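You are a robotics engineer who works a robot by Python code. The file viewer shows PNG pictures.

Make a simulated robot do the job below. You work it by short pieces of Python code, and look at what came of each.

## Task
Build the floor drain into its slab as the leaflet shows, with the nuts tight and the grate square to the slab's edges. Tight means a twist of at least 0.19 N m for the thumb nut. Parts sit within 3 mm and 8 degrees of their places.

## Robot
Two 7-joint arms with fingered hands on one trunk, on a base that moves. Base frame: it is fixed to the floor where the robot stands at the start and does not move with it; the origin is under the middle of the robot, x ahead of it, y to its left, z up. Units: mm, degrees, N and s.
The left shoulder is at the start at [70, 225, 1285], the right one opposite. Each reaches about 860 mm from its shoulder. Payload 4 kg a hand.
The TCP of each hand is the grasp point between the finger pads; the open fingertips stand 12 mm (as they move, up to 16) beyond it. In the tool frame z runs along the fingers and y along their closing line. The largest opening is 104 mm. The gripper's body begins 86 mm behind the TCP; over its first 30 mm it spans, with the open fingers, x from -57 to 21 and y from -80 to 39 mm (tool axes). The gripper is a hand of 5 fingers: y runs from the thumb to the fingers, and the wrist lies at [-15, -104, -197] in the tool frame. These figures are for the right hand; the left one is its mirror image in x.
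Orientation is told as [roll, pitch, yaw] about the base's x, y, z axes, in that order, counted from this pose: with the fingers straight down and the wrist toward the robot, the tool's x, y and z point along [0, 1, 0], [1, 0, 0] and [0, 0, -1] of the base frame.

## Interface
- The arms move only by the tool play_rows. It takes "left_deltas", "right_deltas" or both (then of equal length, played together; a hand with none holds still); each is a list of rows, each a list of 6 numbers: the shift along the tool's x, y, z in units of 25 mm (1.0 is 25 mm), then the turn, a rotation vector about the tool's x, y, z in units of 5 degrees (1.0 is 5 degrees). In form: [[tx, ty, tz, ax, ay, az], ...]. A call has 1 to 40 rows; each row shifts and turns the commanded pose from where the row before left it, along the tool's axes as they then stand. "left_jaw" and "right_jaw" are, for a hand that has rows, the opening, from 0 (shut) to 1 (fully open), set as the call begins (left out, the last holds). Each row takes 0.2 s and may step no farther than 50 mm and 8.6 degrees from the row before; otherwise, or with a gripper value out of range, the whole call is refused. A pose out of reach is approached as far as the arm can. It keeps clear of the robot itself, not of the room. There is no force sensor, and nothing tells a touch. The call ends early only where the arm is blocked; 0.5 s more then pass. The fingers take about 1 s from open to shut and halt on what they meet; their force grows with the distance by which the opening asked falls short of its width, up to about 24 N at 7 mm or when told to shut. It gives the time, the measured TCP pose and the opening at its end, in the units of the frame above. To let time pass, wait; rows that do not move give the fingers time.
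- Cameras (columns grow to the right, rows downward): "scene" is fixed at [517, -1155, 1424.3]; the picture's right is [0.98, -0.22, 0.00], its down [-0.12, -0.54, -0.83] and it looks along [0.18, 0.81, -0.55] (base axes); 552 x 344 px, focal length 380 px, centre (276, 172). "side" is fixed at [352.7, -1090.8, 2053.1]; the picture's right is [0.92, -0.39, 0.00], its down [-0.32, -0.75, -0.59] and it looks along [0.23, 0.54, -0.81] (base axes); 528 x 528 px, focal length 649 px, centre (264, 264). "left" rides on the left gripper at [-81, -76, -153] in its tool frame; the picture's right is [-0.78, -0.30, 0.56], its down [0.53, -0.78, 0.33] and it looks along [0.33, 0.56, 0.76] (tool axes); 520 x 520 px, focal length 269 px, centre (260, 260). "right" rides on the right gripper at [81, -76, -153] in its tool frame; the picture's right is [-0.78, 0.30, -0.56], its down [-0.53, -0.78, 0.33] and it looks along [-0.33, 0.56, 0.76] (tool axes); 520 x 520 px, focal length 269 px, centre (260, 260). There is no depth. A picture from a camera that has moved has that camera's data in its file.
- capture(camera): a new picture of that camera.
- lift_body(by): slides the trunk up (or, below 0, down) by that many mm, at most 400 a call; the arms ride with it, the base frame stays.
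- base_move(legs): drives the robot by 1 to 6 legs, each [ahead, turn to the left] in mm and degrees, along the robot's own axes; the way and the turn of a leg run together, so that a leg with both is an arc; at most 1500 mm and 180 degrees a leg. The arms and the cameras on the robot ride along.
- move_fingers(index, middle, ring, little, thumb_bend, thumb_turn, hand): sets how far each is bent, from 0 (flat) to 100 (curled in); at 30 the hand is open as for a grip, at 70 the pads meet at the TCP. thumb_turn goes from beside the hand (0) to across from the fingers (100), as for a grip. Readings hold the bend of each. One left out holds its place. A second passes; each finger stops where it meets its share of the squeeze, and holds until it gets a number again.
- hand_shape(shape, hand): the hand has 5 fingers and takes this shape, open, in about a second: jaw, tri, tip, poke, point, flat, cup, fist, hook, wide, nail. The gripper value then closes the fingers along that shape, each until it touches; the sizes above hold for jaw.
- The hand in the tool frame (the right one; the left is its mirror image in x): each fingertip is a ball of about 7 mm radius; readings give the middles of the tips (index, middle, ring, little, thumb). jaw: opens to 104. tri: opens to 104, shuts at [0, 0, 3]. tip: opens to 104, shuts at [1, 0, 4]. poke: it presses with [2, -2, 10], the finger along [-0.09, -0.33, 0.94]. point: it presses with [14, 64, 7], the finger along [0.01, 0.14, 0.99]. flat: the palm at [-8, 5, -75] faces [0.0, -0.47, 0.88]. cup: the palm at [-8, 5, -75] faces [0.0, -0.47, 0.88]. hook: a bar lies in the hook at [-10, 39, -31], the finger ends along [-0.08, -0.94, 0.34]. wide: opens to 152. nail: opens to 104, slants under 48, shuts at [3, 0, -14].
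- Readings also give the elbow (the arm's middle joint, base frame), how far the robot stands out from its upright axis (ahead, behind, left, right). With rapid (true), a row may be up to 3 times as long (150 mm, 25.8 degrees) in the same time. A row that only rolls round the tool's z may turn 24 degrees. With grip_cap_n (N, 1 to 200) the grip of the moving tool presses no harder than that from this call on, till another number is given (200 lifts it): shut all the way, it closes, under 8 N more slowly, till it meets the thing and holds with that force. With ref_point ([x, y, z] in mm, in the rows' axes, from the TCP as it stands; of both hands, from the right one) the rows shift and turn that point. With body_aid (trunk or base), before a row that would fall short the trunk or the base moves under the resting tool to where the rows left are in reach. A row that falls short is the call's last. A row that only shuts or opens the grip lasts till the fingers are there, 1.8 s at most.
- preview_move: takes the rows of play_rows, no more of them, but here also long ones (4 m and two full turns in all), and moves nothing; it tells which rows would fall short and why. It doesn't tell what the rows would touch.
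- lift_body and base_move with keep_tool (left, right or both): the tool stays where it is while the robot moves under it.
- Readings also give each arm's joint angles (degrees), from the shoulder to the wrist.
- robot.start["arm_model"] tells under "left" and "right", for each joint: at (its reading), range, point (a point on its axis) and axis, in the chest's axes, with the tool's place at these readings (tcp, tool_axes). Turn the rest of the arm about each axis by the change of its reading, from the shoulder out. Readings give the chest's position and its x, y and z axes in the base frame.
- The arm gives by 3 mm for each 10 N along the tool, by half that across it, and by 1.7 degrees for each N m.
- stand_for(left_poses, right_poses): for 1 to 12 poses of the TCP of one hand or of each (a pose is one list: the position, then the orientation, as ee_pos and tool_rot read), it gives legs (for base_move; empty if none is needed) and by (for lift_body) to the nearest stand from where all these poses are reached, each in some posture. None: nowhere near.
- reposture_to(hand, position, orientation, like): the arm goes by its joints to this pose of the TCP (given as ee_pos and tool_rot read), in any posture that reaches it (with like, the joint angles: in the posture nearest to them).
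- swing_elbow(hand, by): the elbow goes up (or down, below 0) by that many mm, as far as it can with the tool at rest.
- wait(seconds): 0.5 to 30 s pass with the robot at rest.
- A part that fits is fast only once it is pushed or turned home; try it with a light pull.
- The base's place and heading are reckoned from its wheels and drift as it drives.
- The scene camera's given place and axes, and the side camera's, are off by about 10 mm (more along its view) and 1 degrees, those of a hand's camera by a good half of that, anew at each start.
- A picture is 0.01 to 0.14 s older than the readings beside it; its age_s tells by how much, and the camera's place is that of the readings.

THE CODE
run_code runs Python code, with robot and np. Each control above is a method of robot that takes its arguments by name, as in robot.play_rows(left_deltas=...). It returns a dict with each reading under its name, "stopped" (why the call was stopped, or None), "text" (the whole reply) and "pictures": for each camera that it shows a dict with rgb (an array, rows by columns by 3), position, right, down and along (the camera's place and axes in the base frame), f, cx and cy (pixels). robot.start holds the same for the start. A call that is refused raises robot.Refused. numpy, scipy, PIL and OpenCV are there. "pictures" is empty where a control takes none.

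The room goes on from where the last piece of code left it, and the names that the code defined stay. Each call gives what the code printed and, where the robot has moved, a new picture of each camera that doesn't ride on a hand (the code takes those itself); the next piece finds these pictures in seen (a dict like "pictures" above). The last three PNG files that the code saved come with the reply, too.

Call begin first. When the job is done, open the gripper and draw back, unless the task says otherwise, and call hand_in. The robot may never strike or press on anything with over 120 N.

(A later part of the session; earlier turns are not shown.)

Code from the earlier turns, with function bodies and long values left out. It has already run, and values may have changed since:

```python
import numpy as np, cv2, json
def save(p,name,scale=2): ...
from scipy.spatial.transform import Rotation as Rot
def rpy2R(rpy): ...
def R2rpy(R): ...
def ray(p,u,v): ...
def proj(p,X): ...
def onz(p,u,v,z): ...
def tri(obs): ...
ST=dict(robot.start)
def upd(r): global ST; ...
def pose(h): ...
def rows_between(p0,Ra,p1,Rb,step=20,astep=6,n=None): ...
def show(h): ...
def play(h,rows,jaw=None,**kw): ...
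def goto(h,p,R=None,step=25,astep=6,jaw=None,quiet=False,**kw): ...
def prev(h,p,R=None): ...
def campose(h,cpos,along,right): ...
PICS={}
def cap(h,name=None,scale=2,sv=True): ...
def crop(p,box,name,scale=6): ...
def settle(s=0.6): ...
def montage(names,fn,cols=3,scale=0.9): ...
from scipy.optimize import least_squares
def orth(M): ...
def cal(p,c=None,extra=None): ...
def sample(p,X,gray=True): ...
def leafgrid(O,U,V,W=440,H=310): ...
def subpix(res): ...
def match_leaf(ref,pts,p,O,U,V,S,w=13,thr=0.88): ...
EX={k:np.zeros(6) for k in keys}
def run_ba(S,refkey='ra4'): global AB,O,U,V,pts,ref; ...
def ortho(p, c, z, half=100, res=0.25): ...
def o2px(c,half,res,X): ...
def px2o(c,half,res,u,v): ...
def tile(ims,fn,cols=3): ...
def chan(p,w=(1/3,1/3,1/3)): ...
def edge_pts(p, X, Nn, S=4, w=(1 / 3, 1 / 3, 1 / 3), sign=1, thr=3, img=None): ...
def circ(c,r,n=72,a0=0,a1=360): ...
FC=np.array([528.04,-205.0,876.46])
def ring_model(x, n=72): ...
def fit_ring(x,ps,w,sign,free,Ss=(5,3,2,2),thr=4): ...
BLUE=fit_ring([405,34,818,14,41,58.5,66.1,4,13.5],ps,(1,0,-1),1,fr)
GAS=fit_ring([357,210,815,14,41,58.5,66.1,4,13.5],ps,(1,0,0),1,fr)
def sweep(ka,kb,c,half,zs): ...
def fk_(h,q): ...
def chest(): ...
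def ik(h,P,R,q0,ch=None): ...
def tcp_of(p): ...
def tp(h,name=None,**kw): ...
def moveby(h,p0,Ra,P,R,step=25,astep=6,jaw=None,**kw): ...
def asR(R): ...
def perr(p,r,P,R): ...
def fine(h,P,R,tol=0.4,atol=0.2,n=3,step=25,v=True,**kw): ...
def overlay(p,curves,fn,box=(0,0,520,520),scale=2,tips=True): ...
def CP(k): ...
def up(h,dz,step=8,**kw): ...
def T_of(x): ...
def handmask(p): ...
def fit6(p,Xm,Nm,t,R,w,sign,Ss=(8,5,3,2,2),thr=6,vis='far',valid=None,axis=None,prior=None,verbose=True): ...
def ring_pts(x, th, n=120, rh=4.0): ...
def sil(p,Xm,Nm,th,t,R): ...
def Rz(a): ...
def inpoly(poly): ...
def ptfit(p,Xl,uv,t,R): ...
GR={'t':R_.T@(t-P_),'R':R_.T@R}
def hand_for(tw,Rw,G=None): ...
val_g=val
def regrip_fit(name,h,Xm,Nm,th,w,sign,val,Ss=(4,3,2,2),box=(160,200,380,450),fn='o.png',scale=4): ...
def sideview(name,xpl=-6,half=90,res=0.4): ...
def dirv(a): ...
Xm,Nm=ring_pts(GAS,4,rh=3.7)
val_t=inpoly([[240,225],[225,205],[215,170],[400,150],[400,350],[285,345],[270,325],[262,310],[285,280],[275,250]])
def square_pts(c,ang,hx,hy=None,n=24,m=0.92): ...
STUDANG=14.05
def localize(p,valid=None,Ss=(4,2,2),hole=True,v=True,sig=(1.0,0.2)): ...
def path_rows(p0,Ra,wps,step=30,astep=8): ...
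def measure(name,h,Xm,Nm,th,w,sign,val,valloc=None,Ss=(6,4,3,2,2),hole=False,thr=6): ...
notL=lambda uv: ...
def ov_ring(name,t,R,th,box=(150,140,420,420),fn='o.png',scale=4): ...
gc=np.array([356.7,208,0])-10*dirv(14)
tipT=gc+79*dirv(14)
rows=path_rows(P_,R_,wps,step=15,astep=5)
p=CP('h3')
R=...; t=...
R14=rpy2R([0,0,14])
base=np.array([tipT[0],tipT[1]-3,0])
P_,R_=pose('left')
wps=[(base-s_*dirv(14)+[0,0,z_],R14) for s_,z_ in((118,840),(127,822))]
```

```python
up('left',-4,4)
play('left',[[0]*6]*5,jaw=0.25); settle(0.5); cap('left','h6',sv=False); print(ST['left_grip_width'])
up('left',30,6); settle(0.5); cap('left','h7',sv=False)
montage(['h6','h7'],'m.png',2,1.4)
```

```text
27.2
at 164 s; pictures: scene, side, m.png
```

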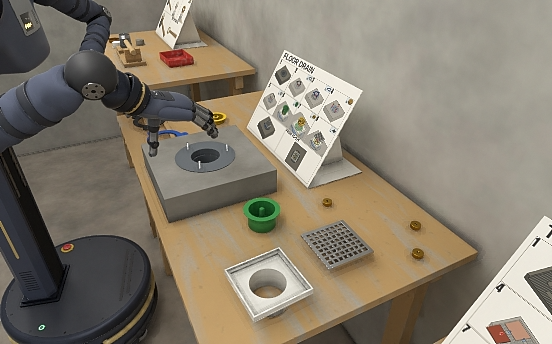

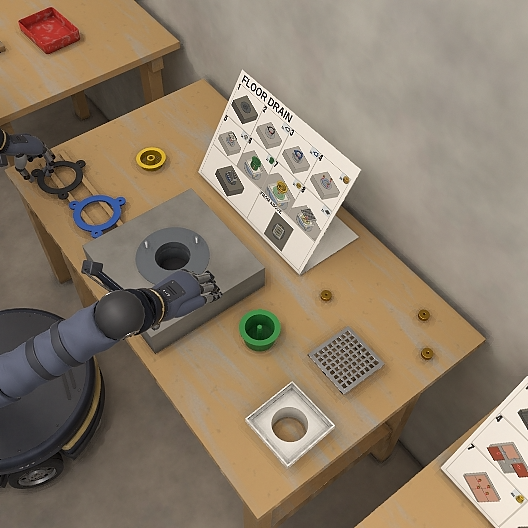

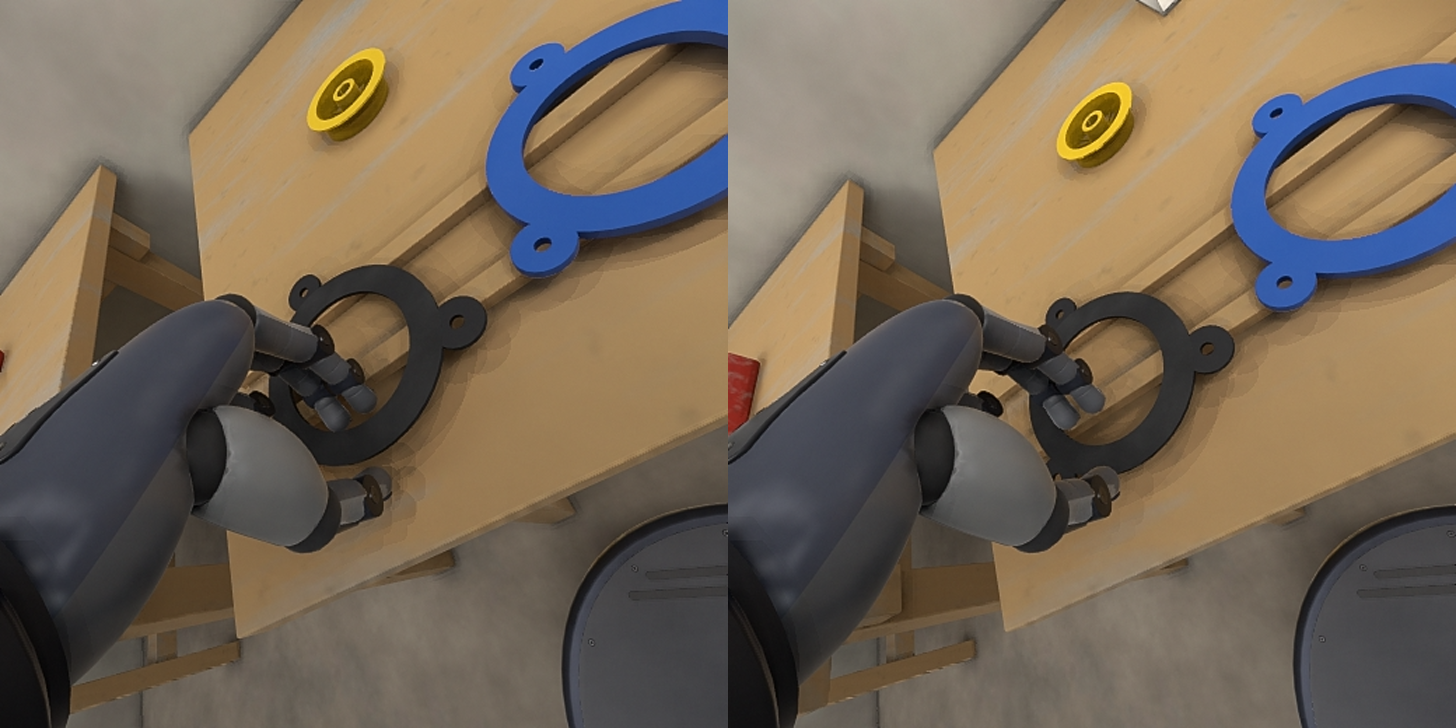

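```python
def fit_dims(x,th,ps,w,sign,val,rh=3.7,thr=8,Ss=(5,3,2,2)):
    # per-view xy shift + shared z, ri, ro, re, th, rh
    y=np.array([x[2],x[4],x[5],x[8],th,rh,x[6]]+sum([[x[0],x[1],x[3]] for p in ps],[]),float)
    def mdl(y,j,p):
        xx=np.array([0,0,0,0,y[1],y[2],y[6],0,y[3]]); Xm,Nm=ring_pts(xx,0,rh=y[5]); t=np.array([y[7+3*j],y[8+3*j],y[0]]); R=Rz(y[9+3*j])
        return t+sil(p,Xm,Nm,y[4],t,R)@R.T,Nm@R.T
    for S in Ss:
        E=[]
        for j,p in enumerate(ps):
            X,N=mdl(y,j,p); i,uv,n=edge_pts(p,X,N,S=S,w=w,sign=sign,thr=thr); k=val(uv); E.append((i[k],uv[k],n[k]))
        f=lambda y: np.concatenate([((proj(p,mdl(y,j,p)[0][E[j][0]])-E[j][1])*E[j][2]).sum(1) for j,p in enumerate(ps)]+[[(y[0]-x[2])*0.5,(y[6]-66.1)*30]])
        s=least_squares(f,y,loss='cauchy',f_scale=0.3 if S<4 else 1); y=s.x
    print('z,ri,ro,re,th,rh,rb',np.round(y[:7],2).tolist(),np.round(y[7:].reshape(-1,3),1).tolist(),round(np.median(np.abs(s.fun)),2),len(s.fun)); return y
yb=fit_dims(BLUE,5.5,[CP(k) for k in['h6','h7','h5','h4','w1','la1','la8','la7']],(1,0,-1),1,notL,rh=3.8,thr=15)
yg=fit_dims(GAS,3.5,[CP(k) for k in['g1','g2','la1','w1','la7']],(1,0,0),1,notL)
for k in('g2','g3'):
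    p=CP(k); P_,R_=tcp_of(PICS[k]); t=np.array([355.3,210,817.2]); R=Rz(13.8)
    Xg,Ng=ring_pts([0,0,0,0,yg[1],yg[2],66.1,0,yg[3]],0,rh=yg[5])
    t,R=fit6(p,sil(p,Xg,Ng,yg[4],t,R),Ng,t,R,(1,0,0),1,vis=None,valid=val_g,Ss=(5,3,2,2))
    print(k,t,Rot.from_matrix(R).as_euler('xyz',degrees=True),'tool',R_.T@(t-P_),np.round(R_.T@R[:,2],3).tolist(),P_)
```

```text
z,ri,ro,re,th,rh,rb [817.94, 41.48, 58.87, 13.36, 4.84, 3.5, 66.52] [[406.2, 37.6, 14.0], [405.9, 37.5, 14.0], [406.8, 37.6, 14.1], [405.7, 36.3, 14.1], [406.0, 38.3, 14.0], [405.4, 36.8, 14.1], [405.4, 38.3, 14.1], [404.8, 38.9, 14.0]] 0.19 1825
z,ri,ro,re,th,rh,rb [819.8, 40.82, 57.95, 13.27, 2.9, 3.44, 65.49] [[355.4, 208.5, 13.8], [355.6, 209.8, 13.7], [355.6, 209.3, 13.8], [357.5, 208.8, 13.7], [357.5, 207.9, 13.7]] 0.08 902
fit res 0.1 124
g2 [355.7 210.1 819.5] [ 0.4 -0.2 13.5] tool [ 6.3 -0.4 -5.5] [0.001, -0.003, -1.0] [360.4 206.  813.9]
fit res 0.1 133
g3 [355.4 210.4 817.5] [ 0.3 -0.2 12.9] tool [ 7.5  0.4 -3.4] [-0.006, -0.003, -1.0] [360.5 204.8 814.1]
at 164 s; pictures: none, as the robot has not moved
```

```python
DIM=[0,0,0,0,41.45,58.8,66.3,3.5,13.4]; Xm,Nm=ring_pts(DIM,0,rh=3.5)
def fit_flat(name,t,a,th,w,val,thr=8,Ss=(8,5,3,2,2),sign=1):
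    p=CP(name); t=np.array(t,float); R=Rz(a)
    t,R=fit6(p,sil(p,Xm,Nm,th,t,R),Nm,t,R,w,sign,vis=None,valid=val,Ss=Ss,thr=thr,prior=np.array([.01,.01,.01,.01,.01,.01]))
    P_,R_=tcp_of(PICS[name]); print(name,t,Rot.from_matrix(R).as_euler('xyz',degrees=True),'tool',R_.T@(t-P_),np.round(R_.T@R[:,2],3).tolist()); return t,R
p=CP('h7'); print(onz(p,(1207-728)/1.4,348/1.4,816.2),onz(p,(1060-728)/1.4,314/1.4,816.2))
a_,b_=onz(p,(1207-728)/1.4,348/1.4,816.2),onz(p,(1060-728)/1.4,314/1.4,816.2)
an=np.degrees(np.arctan2(*(b_-a_)[1::-1]))-30; c=b_-66.3*dirv(an); print(an,c)
t,R=fit_flat('h7',c,an,3,(1,0,0),val_t)
up('left',50,15); upd(robot.hand_shape(shape='wide',hand='left'))
Rg=rpy2R([0,0,an+31]); Pg=np.array([t[0],t[1],814.7])-Rg@np.array([5.5,0,0])
goto('left',Pg+[0,0,45],Rg,jaw=0.87); settle(); cap('left','g12',sv=False)
t,R=fit_flat('g12',t,an,3,(1,0,0),notL)
overlay(CP('g12'),[(t+sil(CP('g12'),Xm,Nm,3,t,R)@R.T,(255,0,0))],'o.png',(170,180,400,500),3)
```

```text
[341.6 129.9 816.2] [408.5 222.5 816.2]
24.126984650500212 [348.  195.4 816.2]
fit res 0.08 148
h7 [348.  196.1 816.4] [ 0.4  0.2 24.2] tool [-5.9 48.3 30.9] [-0.006, 0.006, -1.0]
left pos [350.5, 192.8, 858.6] rot [0.5, 0.0, 55.3] w 132.6 q [43.1, 40.3, -90.7, 125.5, 19.2, -115.1, 137.7] t 167.6
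fit res 0.09 139
g12 [346.7 196.4 816.6] [-0.7 -0.5 24. ] tool [ 5.   0.3 43. ] [0.021, -0.001, -1.0]
at 168 s; pictures: scene, side, o.png
```

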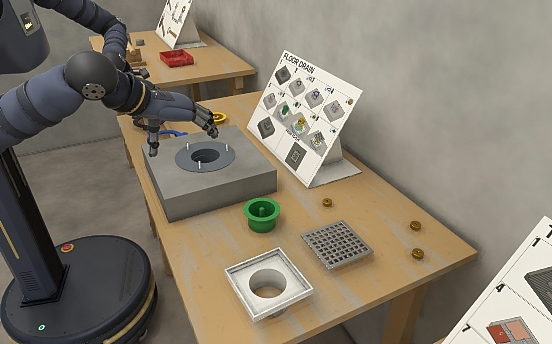

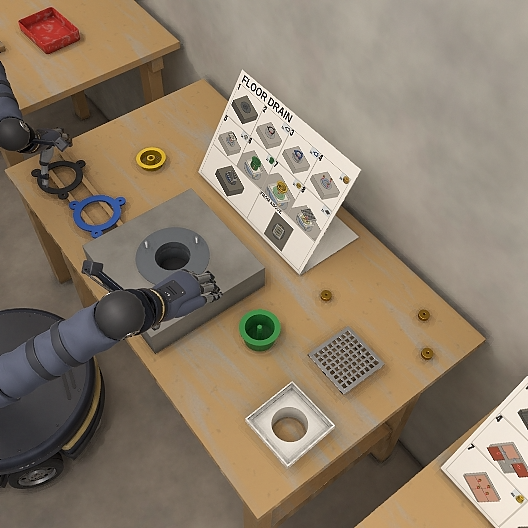

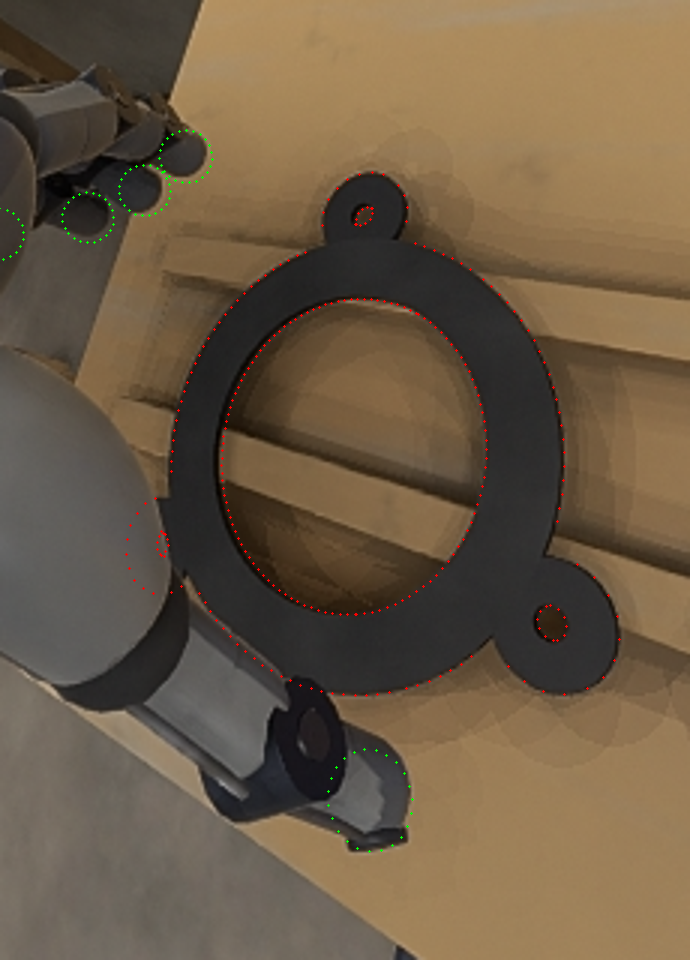

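```python
Rg=rpy2R([0,0,-18]); c0=np.array([347.3,196.2,814.7]); Pg=c0-Rg@np.array([5.5,0,0])
goto('left',Pg+[0,0,45],Rg,astep=7)
fine('left',Pg+3*Rg[:,1]+[0,0,25],Rg,n=1)
fine('left',Pg+3*Rg[:,1],Rg,n=1,step=8)
cap('left','g13',sv=False)
P_,R_=tp('left'); moveby('left',P_,R_,Pg+15*Rg[:,1],Rg,step=4); settle(0.5)
P_,R_=tp('left'); moveby('left',P_,R_,Pg+8*Rg[:,1],Rg,step=4); settle(0.5)
cap('left','g14',sv=False); show('left')
t,R=fit_flat('g14',c0+[0,0,1.5]+7*Rg[:,1],24,3,(1,0,0),notL)
tile([overlay(CP('g13'),[],None,(160,180,400,500),2.7),overlay(CP('g14'),[(t+sil(CP('g14'),Xm,Nm,3,t,R)@R.T,(255,0,0))],None,(160,180,400,500),2.7)],'o.png',2)
```

```text
left pos [346.2, 191.6, 859.7] rot [-0.1, 0.0, -18.1] w 132.7 q [59.4, 63.7, -113.7, 133.2, 0.4, -56.5, 85.7] t 170.9
err [-1.53, -1.62, 0.75] [0.15, -0.11, -0.06]
err [1.3, -0.03, -0.35] [-0.15, -0.1, -0.12]
left pos [353.3, 190.8, 814.2] rot [0.2, 0.0, -17.8] w 132.7 q [55.5, 58.9, -114.3, 124.9, -4.3, -53.7, 89.8] t 176.6
fit res 0.1 126
g14 [353.5 194.8 816.5] [-0.   0.3 24.4] tool [ 4.8 -0.9 -2.3] [0.007, 0.004, -1.0]
at 177 s; pictures: scene, side, o.png
```

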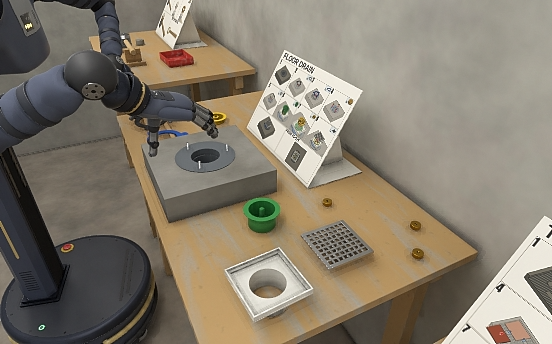

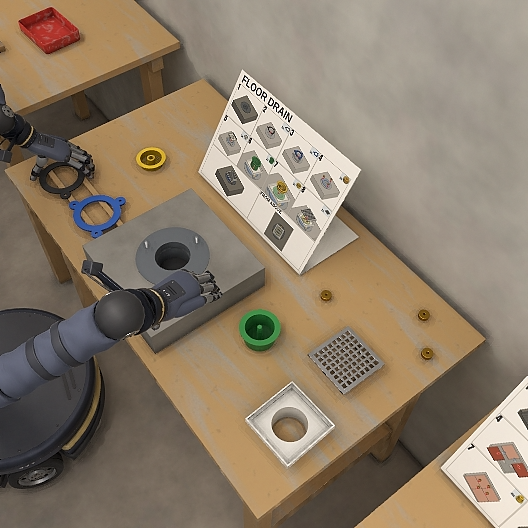

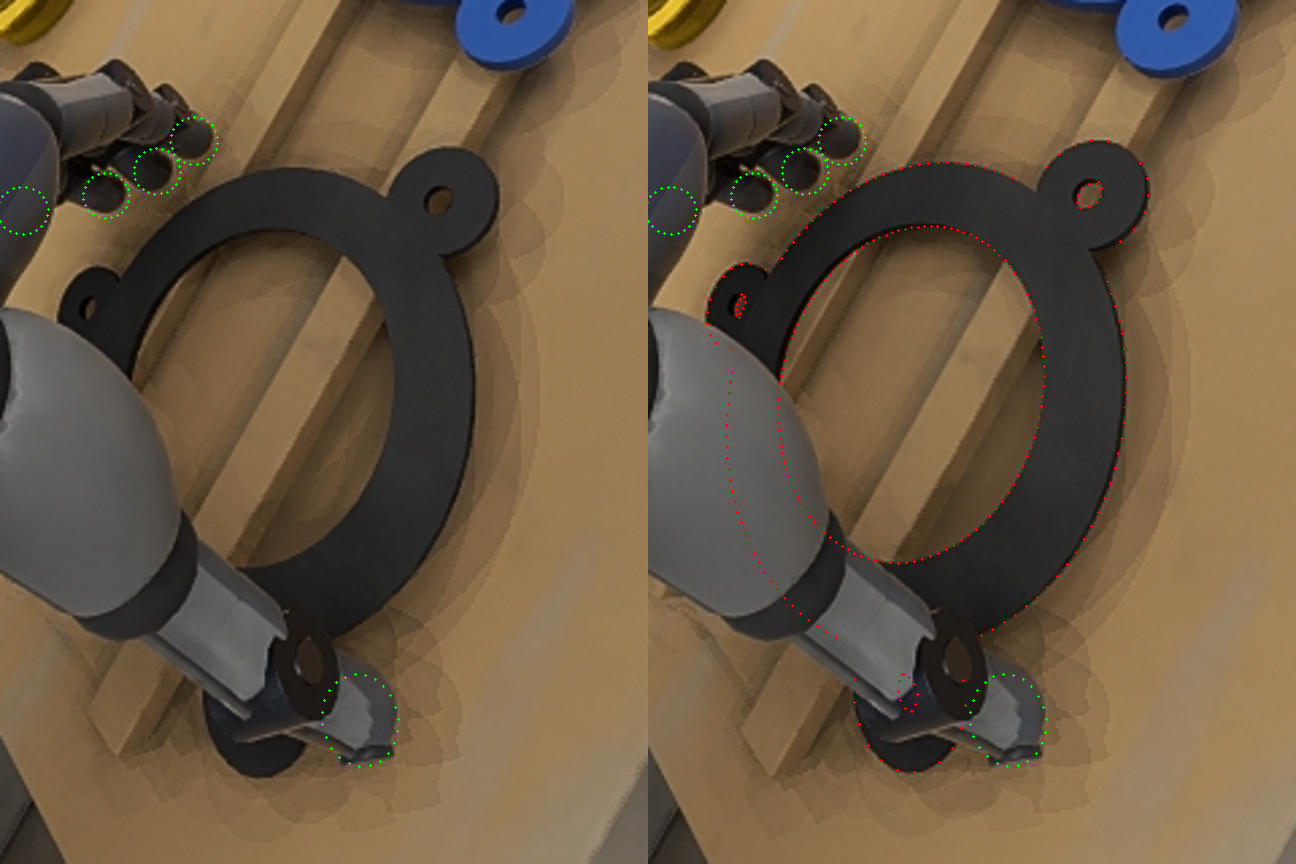

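```python
def gaps(name,t,R,ro=58.8,th=3):
    P_,R_=tcp_of(PICS[name]); out=[]
    for tip in PICS[name]['tips']:
        l=R.T@(P_+R_@tip-t); out.append((round(float(np.hypot(l[0],l[1])-ro),1),round(float(l[2]+th/2),1)))
    print(' gap,height of tips',out)
play('left',[[0]*6]*10,jaw=0.0,grip_cap_n=3); settle(1.0)
cap('left','g15',sv=False); show('left'); print(ST['left_fingertips'])
t,R=fit_flat('g15',t,24,3,(1,0,0),notL); gaps('g15',t,R)
overlay(CP('g15'),[(t+sil(CP('g15'),Xm,Nm,3,t,R)@R.T,(255,0,0))],'o.png',(160,180,400,500),3.5)
```

```text
left pos [353.4, 190.6, 814.6] rot [0.2, 0.0, -18.4] w 113.4 q [55.6, 59.1, -114.4, 124.9, -4.4, -53.3, 89.5] t 180.8
[[-5.8, 66.7, -2.3], [11.1, 62.2, 2.7], [27.0, 58.3, 0.4], [42.9, 55.8, -17.7], [-0.2, -62.9, 0.5]]
fit res 0.09 121
g15 [356.5 192.8 816.7] [-0.  -0.3 24.7] tool [ 5.   1.7 -2.4] [-0.001, -0.005, -1.0]
 gap,height of tips [(7.1, 1.1), (2.0, -3.9), (1.9, -1.6), (7.4, 16.5), (6.0, -1.0)]
at 181 s; pictures: scene, side, o.png
```

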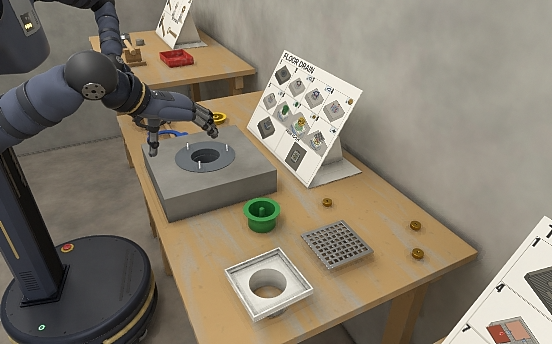

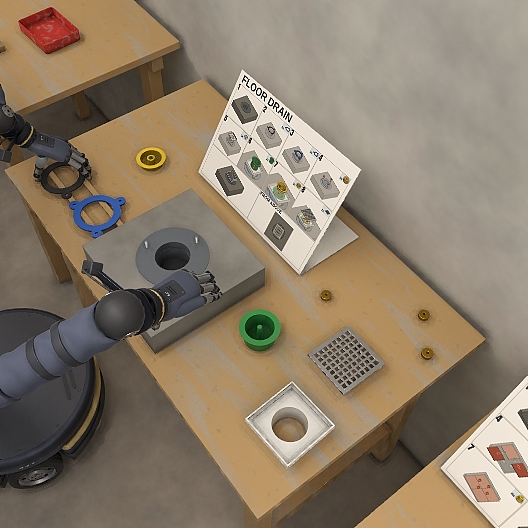

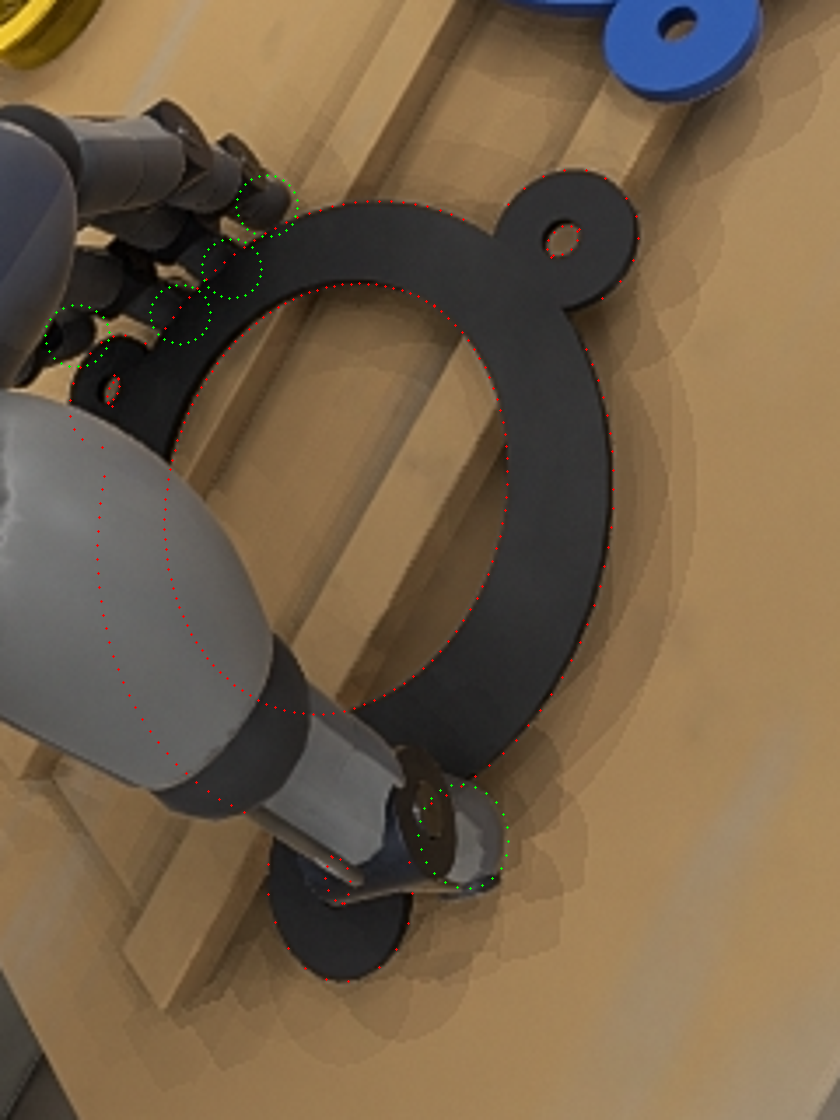

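```python
up('left',12,4); t=t+[0,0,12]
for i in range(6):
    cap('left','g16',sv=False); p=CP('g16')
    t,R=fit6(p,sil(p,Xm,Nm,3,t,R),Nm,t,R,(1,0,0),1,vis=None,valid=notL,Ss=(8,5,3,2,2),thr=8,verbose=False)
    P_,R_=tcp_of(PICS['g16']); print(ST['time_s'],t,Rot.from_matrix(R).as_euler('xyz',degrees=True),'tool',R_.T@(t-P_),np.round(R_.T@R[:,2],3).tolist()); gaps('g16',t,R)
    if i<5: settle(2.0)
overlay(p,[(t+sil(p,Xm,Nm,3,t,R)@R.T,(255,0,0))],'o.png',(160,180,400,500),3.5)
```

```text
181.9 [354.4 193.6 827. ] [ 0.3 -1.4 24.8] tool [ 5.   1.9 -1.6] [-0.015, -0.014, -1.0]
 gap,height of tips [(5.3, 0.0), (1.8, -3.7), (2.5, -2.1), (7.8, 17.4), (6.2, 0.4)]
183.9 [354.4 193.6 827.2] [ 1.1 -1.5 24.7] tool [ 5.   1.8 -1.9] [-0.028, -0.005, -1.0]
 gap,height of tips [(5.4, 0.4), (1.8, -3.6), (2.6, -2.2), (7.9, 17.0), (5.7, 1.2)]
185.9 [354.2 193.5 827.1] [ 0.8 -1.2 24.8] tool [ 4.9  1.7 -1.8] [-0.021, -0.005, -1.0]
 gap,height of tips [(5.5, 0.4), (0.5, -3.8), (2.8, -2.0), (8.0, 17.4), (5.6, 1.2)]
187.9 [354.2 193.5 827. ] [ 0.9 -1.2 24.8] tool [ 4.9  1.7 -1.8] [-0.021, -0.006, -1.0]
 gap,height of tips [(5.5, 0.4), (0.5, -3.8), (2.8, -2.0), (8.0, 17.4), (5.6, 1.2)]
189.9 [354.3 193.5 827.1] [ 0.8 -1.2 24.8] tool [ 4.9  1.7 -1.8] [-0.021, -0.005, -1.0]
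 gap,height of tips [(5.5, 0.4), (0.5, -3.8), (2.8, -2.0), (8.0, 17.4), (5.6, 1.2)]
191.9 [354.2 193.5 827. ] [ 0.9 -1.3 24.8] tool [ 4.9  1.7 -1.8] [-0.021, -0.006, -1.0]
 gap,height of tips [(5.5, 0.4), (0.5, -3.8), (2.8, -2.0), (8.0, 17.4), (5.6, 1.2)]
at 192 s; pictures: scene, side, o.png
```

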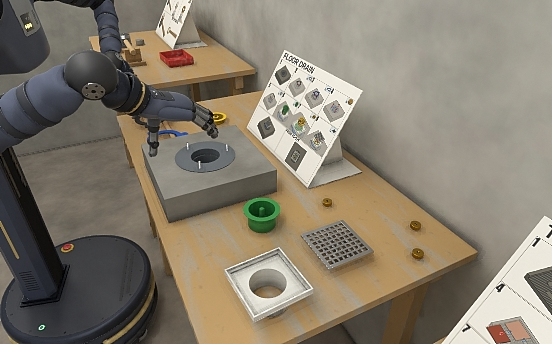

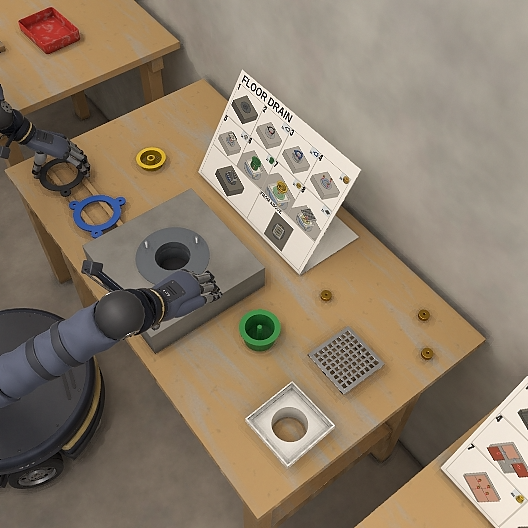

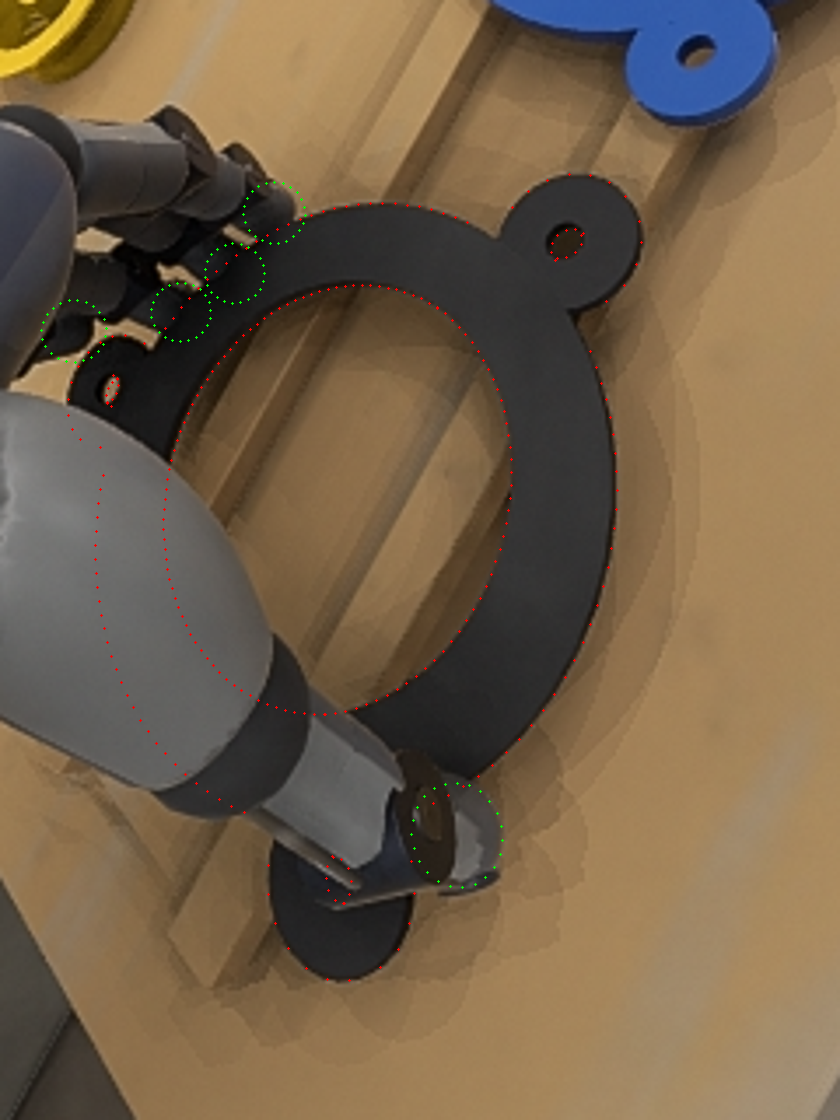

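```python
GR['t'],GR['R']=R_.T@(t-P_),R_.T@R
def smooth_rows(p0,Ra,P1,Rb,step=12,astep=3):
    P1=np.array(P1,float); rv=Rot.from_matrix(Ra.T@Rb).as_rotvec(); d=np.linalg.norm(P1-p0); ang=np.degrees(np.linalg.norm(rv))
    n=max(2,int(np.ceil(1.5*max(d/step,ang/astep)))); rows=[]; pp,RR=p0,Ra
    for i in range(1,n+1):
        s=i/n; s=s*s*(3-2*s); pn=p0+(P1-p0)*s; Rn=Ra@Rot.from_rotvec(rv*s).as_matrix()
        rows+=rows_between(pp,RR,pn,Rn,n=1); pp,RR=pn,Rn
    return rows
def sgo(h,P1,Rb,step=12,astep=3,start=None,**kw):
    p0,Ra=tp(h) if start is None else start
    return play(h,smooth_rows(p0,Ra,P1,asR(Rb),step,astep),**kw)
handW=inpoly([[0,315],[80,250],[160,205],[215,205],[250,232],[246,243],[225,258],[205,278],[190,282],[190,292],[225,310],[240,360],[280,392],[308,405],[308,438],[250,440],[200,408],[135,378],[50,480],[50,520],[0,520]])
notW=lambda uv: ~handW(uv)
sgo('left',*hand_for([365,170,850],Rz(22))); settle(0.5)
regrip_fit('g17','left',Xm,Nm,3,(1,0,0),1,notW,fn=None)
sgo('left',*hand_for([470,50,850],Rz(18)),step=15); settle(0.5)
regrip_fit('g17','left',Xm,Nm,3,(1,0,0),1,notW,box=(160,180,400,500),scale=3); show('left')
prev('left',*hand_for(FC+[0,0,35],Rz(14)))
```

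```text
fit res 0.08 153
world [366.5 170.8 851. ] [-0.1 -0.6 22.7] in-hand change [-0.23, -0.1, 0.03] [-0.36, 0.57, -0.23]
fit res 0.1 128
world [469.7  49.7 850.2] [-0.1  0.4 17.6] in-hand change [0.12, 0.13, -0.16] [-0.01, -0.35, 0.08]
left pos [466.8, 45.3, 848.2] rot [-1.7, 0.8, -25.7] w 113.3 q [68.4, 32.9, -109.2, 107.3, 23.4, -51.9, 78.1] t 197.8
every row is in reach
left fingertips at the last pose, as now bent (base frame): [[578.0, -246.0, 910.0], [583.0, -229.0, 906.0], [589.0, -214.0, 907.0], [596.0, -199.0, 927.0], [470.0, -178.0, 912.0]]
at 198 s; pictures: scene, side, o.png
```

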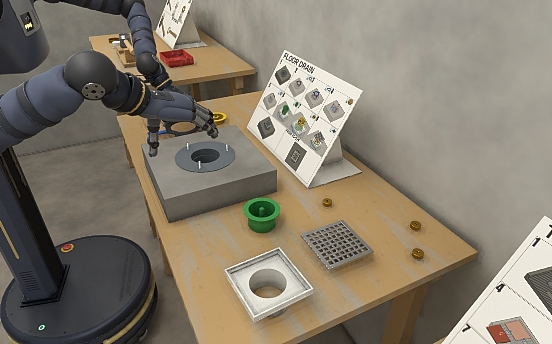

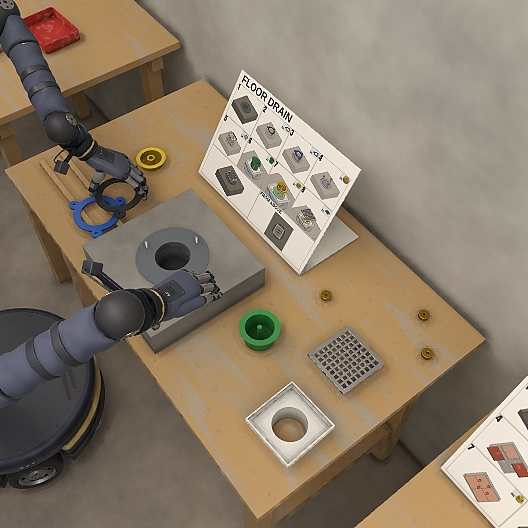

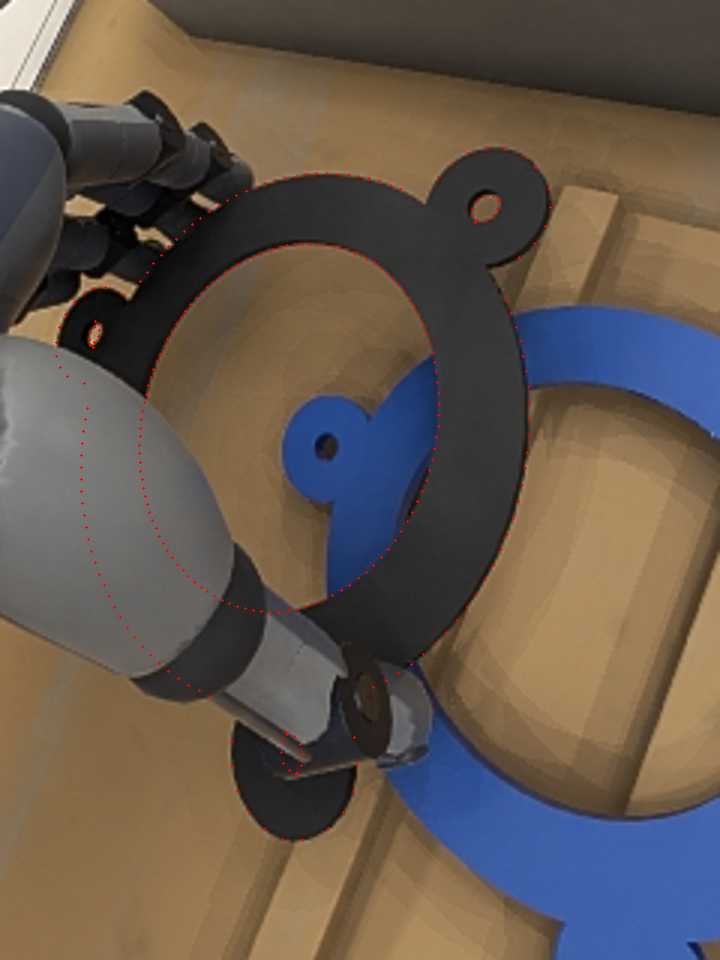

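```python
sgo('left',*hand_for([475,45,915],Rz(16)),step=15)
sgo('left',*hand_for(FC+[0,0,38],Rz(STUDANG)),step=20); settle(0.6); show('left')
t,R,Ph,Rh=measure('g18','left',Xm,Nm,3,(1/3,1/3,1/3),1,notW,notW,Ss=(3,2,2),thr=5)
ov_ring('g18',t,R,3,box=(150,160,420,500),scale=3.5)
```

```text
left pos [525.4, -208.0, 912.2] rot [-1.6, 0.4, -29.3] w 113.3 q [66.4, -8.6, -92.4, 68.0, 37.3, -59.8, 60.0] t 204.5
fit res 0.07 109
 loc [-0.43, -1.07, -0.27, -0.08, -0.02, -0.02] 0.06 [53, 31]
part-FC [0.14, -0.9, 37.37] [-0.28, -0.15, 14.14] in-hand change [-0.0, -0.0, -0.0] [-0.1, -0.1, -0.1] t 204.5
at 205 s; pictures: scene, side, o.png
```

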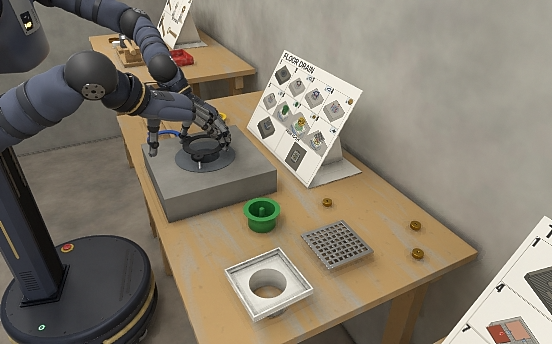

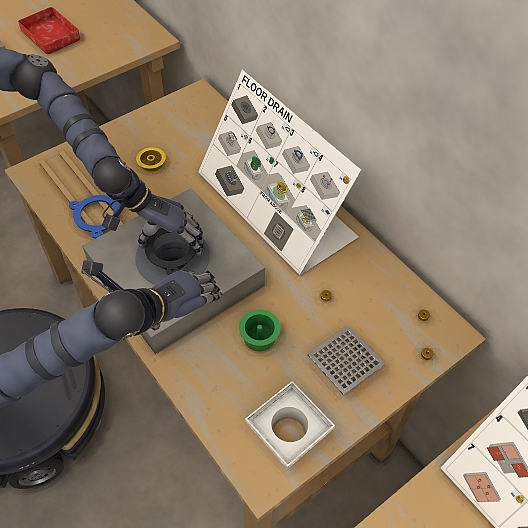

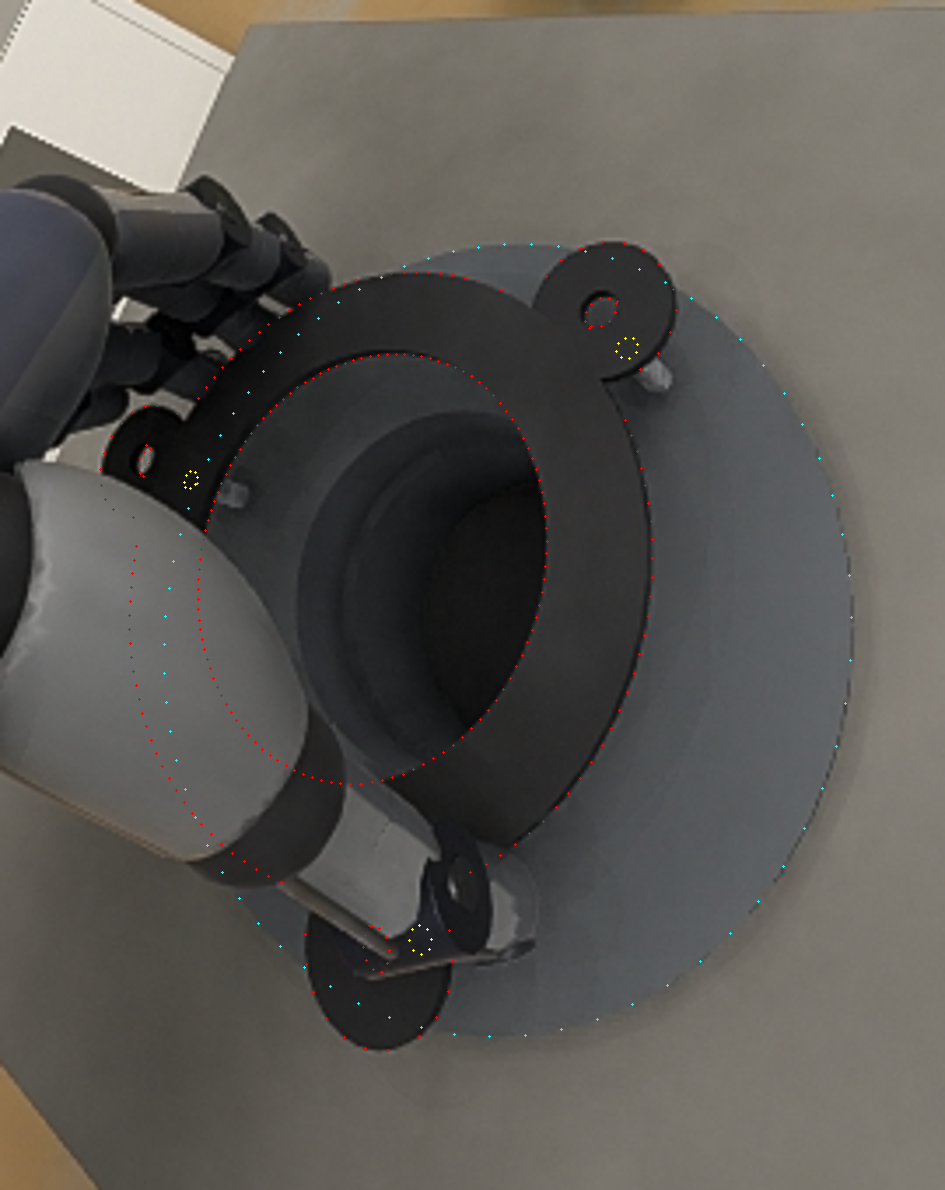

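```python
def servo(h,meas,tw,Rw,n=4,tol=0.35,atol=0.3,gain=1.0,step=4,first=None):
    m=first
    for i in range(n+1):
        if m is None: m=meas()
        t,R,Ph,Rh=m; e=np.array(tw)-t; a=np.degrees(Rot.from_matrix(Rw@R.T).as_rotvec())
        if (np.linalg.norm(e[:2])<tol and abs(e[2])<1.0 and abs(a[2])<atol and np.linalg.norm(a[:2])<2.5*atol) or i==n: break
        g=gain if i==0 else 0.8*gain
        D=Rot.from_rotvec(np.radians(a)*g).as_matrix()
        moveby(h,Ph,Rh,t+e*g+D@(Ph-t),D@Rh,step=step,astep=1.5); settle(0.6); m=None
    return m
mg=lambda: measure('g19','left',Xm,Nm,3,(1/3,1/3,1/3),1,notW,notW,Ss=(3,2,2),thr=5)
m=servo('left',mg,FC+[0,0,26],Rz(STUDANG),first=(t,R,Ph,Rh)); t,R,Ph,Rh=m
ov_ring('g19',t,R,3,box=(150,160,420,500),scale=3.5)
```

```text
fit res 0.1 98
 loc [-0.77, -0.15, 0.06, -0.0, 0.0, 0.05] 0.06 [60, 32]
part-FC [0.3, 0.48, 26.6] [0.18, -0.37, 14.13] in-hand change [-0.0, -0.0, 0.0] [0.0, -0.0, 0.0] t 206.0
fit res 0.09 92
 loc [-0.65, 0.71, -0.89, 0.02, 0.02, 0.02] 0.07 [64, 30]
part-FC [0.24, -0.17, 25.49] [-0.16, 0.23, 13.79] in-hand change [0.0, -0.0, 0.0] [-0.0, -0.1, 0.0] t 207.2
at 207 s; pictures: scene, side, o.png
```

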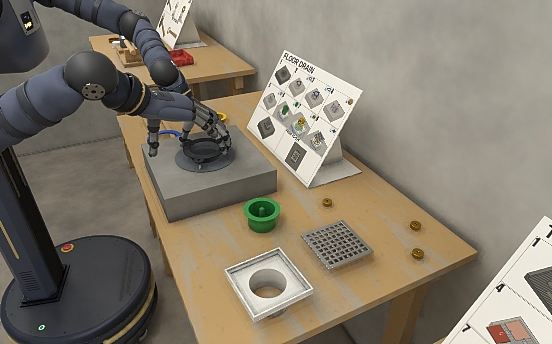

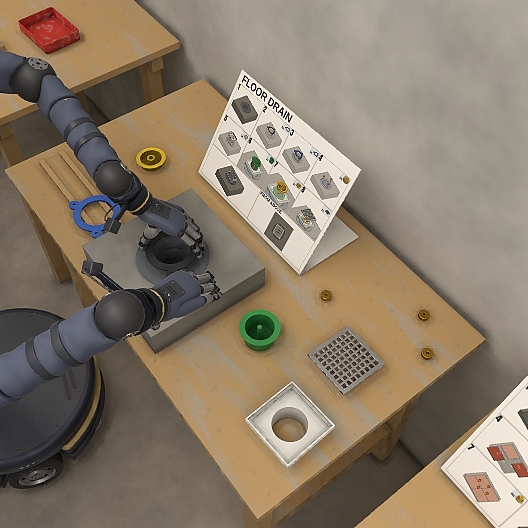

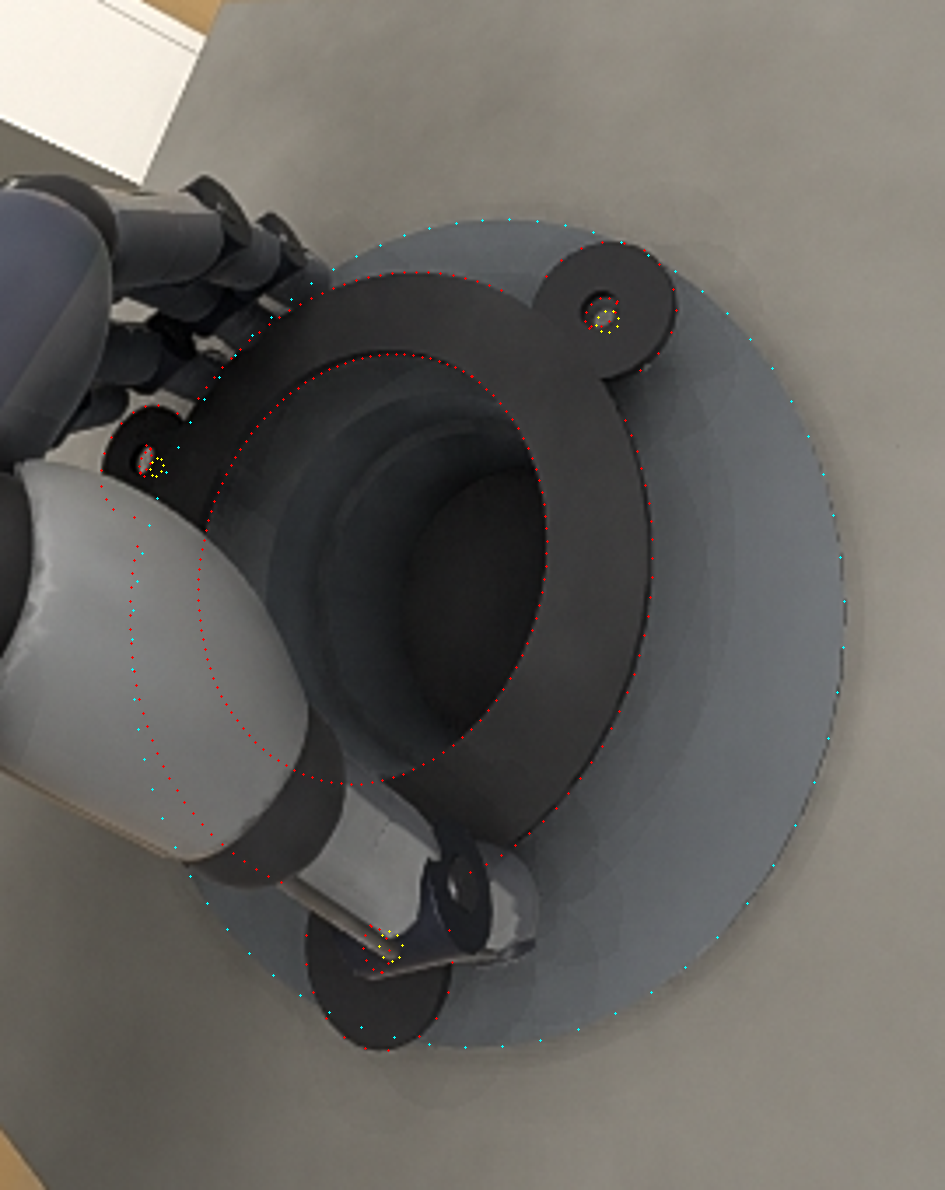

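```python
def step_to(h,m,tw,Rw,gxy=0.7,step=2.5):
    t,R,Ph,Rh=m; e=np.array(tw)-t; e[:2]*=gxy; a=Rot.from_matrix(Rw@R.T).as_rotvec()*gxy; D=Rot.from_rotvec(a).as_matrix()
    moveby(h,Ph,Rh,t+e+D@(Ph-t),D@Rh,step=step,astep=1.5); settle(0.5)
t_ref,R_ref=GR['t'].copy(),GR['R'].copy()
for z in(21,17,13):
    step_to('left',m,FC+[0,0,z],Rz(STUDANG)); m=mg()
    if np.linalg.norm(GR['t']-t_ref)>1.2: print('shifted'); break
t,R,Ph,Rh=m; ov_ring('g19',t,R,3,box=(150,160,420,500),scale=3.5)
```

```text
fit res 0.09 79
 loc [0.37, 0.09, 0.98, -0.0, -0.01, 0.07] 0.08 [65, 29]
part-FC [-0.14, -0.16, 20.37] [-1.5, 1.23, 14.07] in-hand change [0.1, 0.0, -0.4] [-0.4, -2.1, -0.2] t 208.6
fit res 0.11 77
 loc [-0.26, -0.75, 0.92, 0.12, -0.11, 0.03] 0.08 [63, 30]
part-FC [-0.2, -0.13, 18.15] [1.97, -1.39, 14.01] in-hand change [0.0, 0.1, 0.0] [0.1, 3.1, 0.0] t 209.8
fit res 0.14 77
 loc [-0.43, -0.75, 0.69, 0.02, -0.0, 0.03] 0.09 [66, 29]
part-FC [-0.25, -0.25, 13.75] [0.27, -0.82, 14.26] in-hand change [0.0, -0.0, -0.2] [-0.1, -0.1, -0.2] t 211.2
at 211 s; pictures: scene, side, o.png
```

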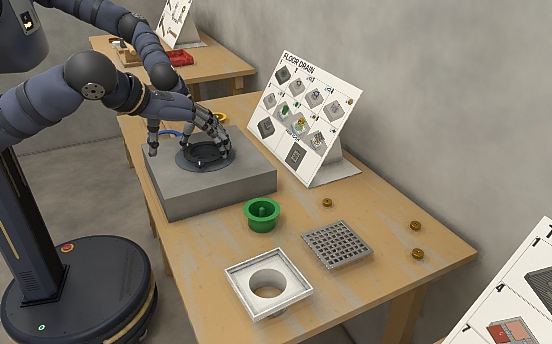

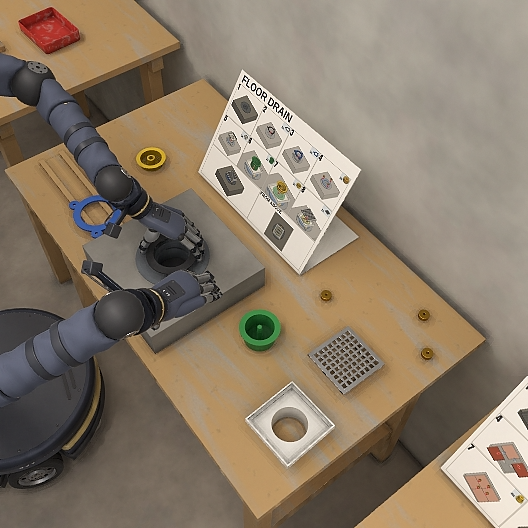

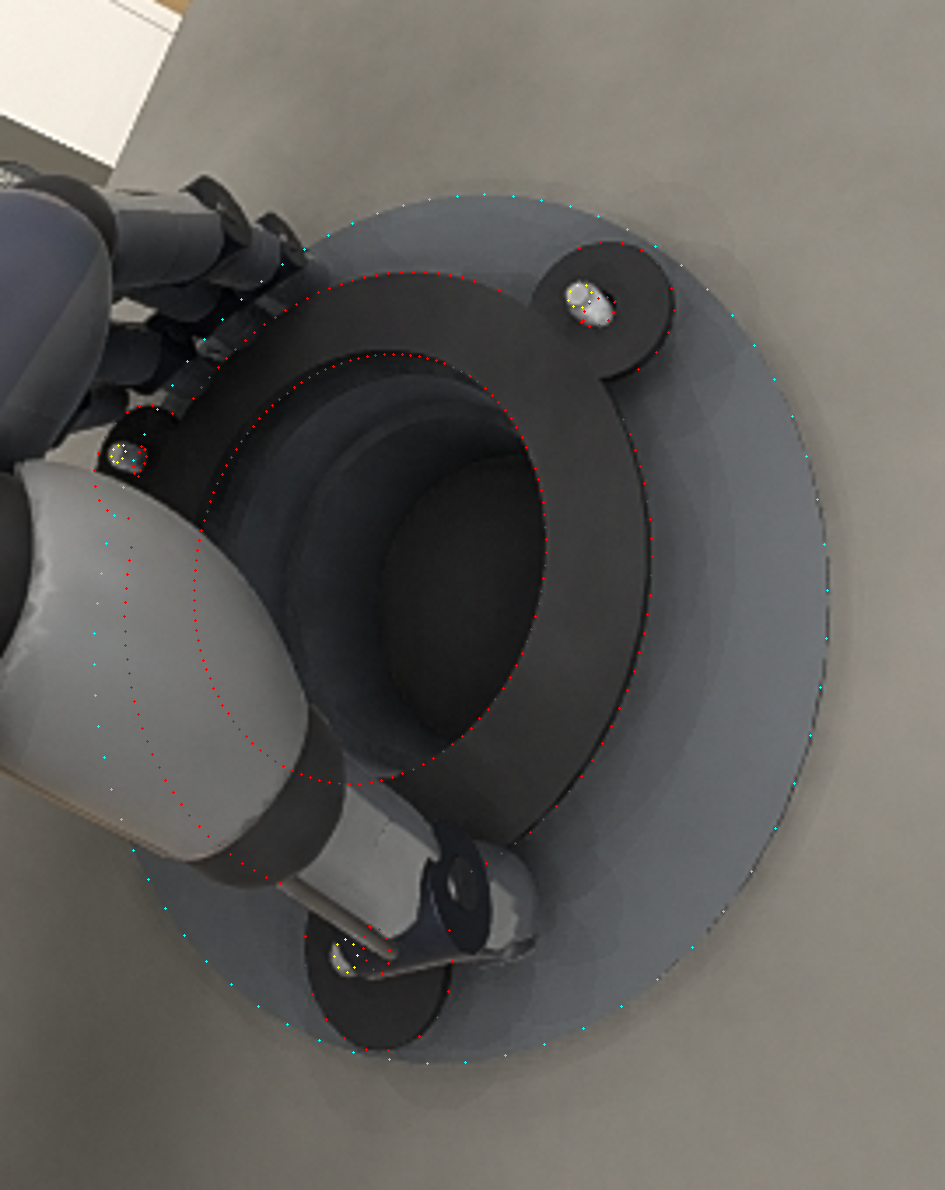

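```python
play('left',[[0]*6]*4,jaw=0.87); settle(0.5)
up('left',60,12); settle(0.6)
cap('left','g20',sv=False); EX['g20']=localize(PICS['g20'],valid=notW,hole=False)
t,R=fit_flat('g20',FC+[0,0,3],STUDANG,3,(1/3,1/3,1/3),notW,thr=5,Ss=(4,3,2,2)); print(t-FC)
ov_ring('g20',t,R,3,box=(150,160,420,500),scale=3.5)
```

```text
loc [-0.86, 0.8, 0.08, 0.03, 0.03, 0.02] 0.07 [71, 34]
fit res 0.12 192
g20 [ 528.4 -204.6  878.1] [ 0.  -0.1 14.2] tool [ 8.   4.1 69.4] [-0.026, -0.015, -1.0]
[0.4 0.4 1.7]
at 215 s; pictures: scene, side, o.png
```

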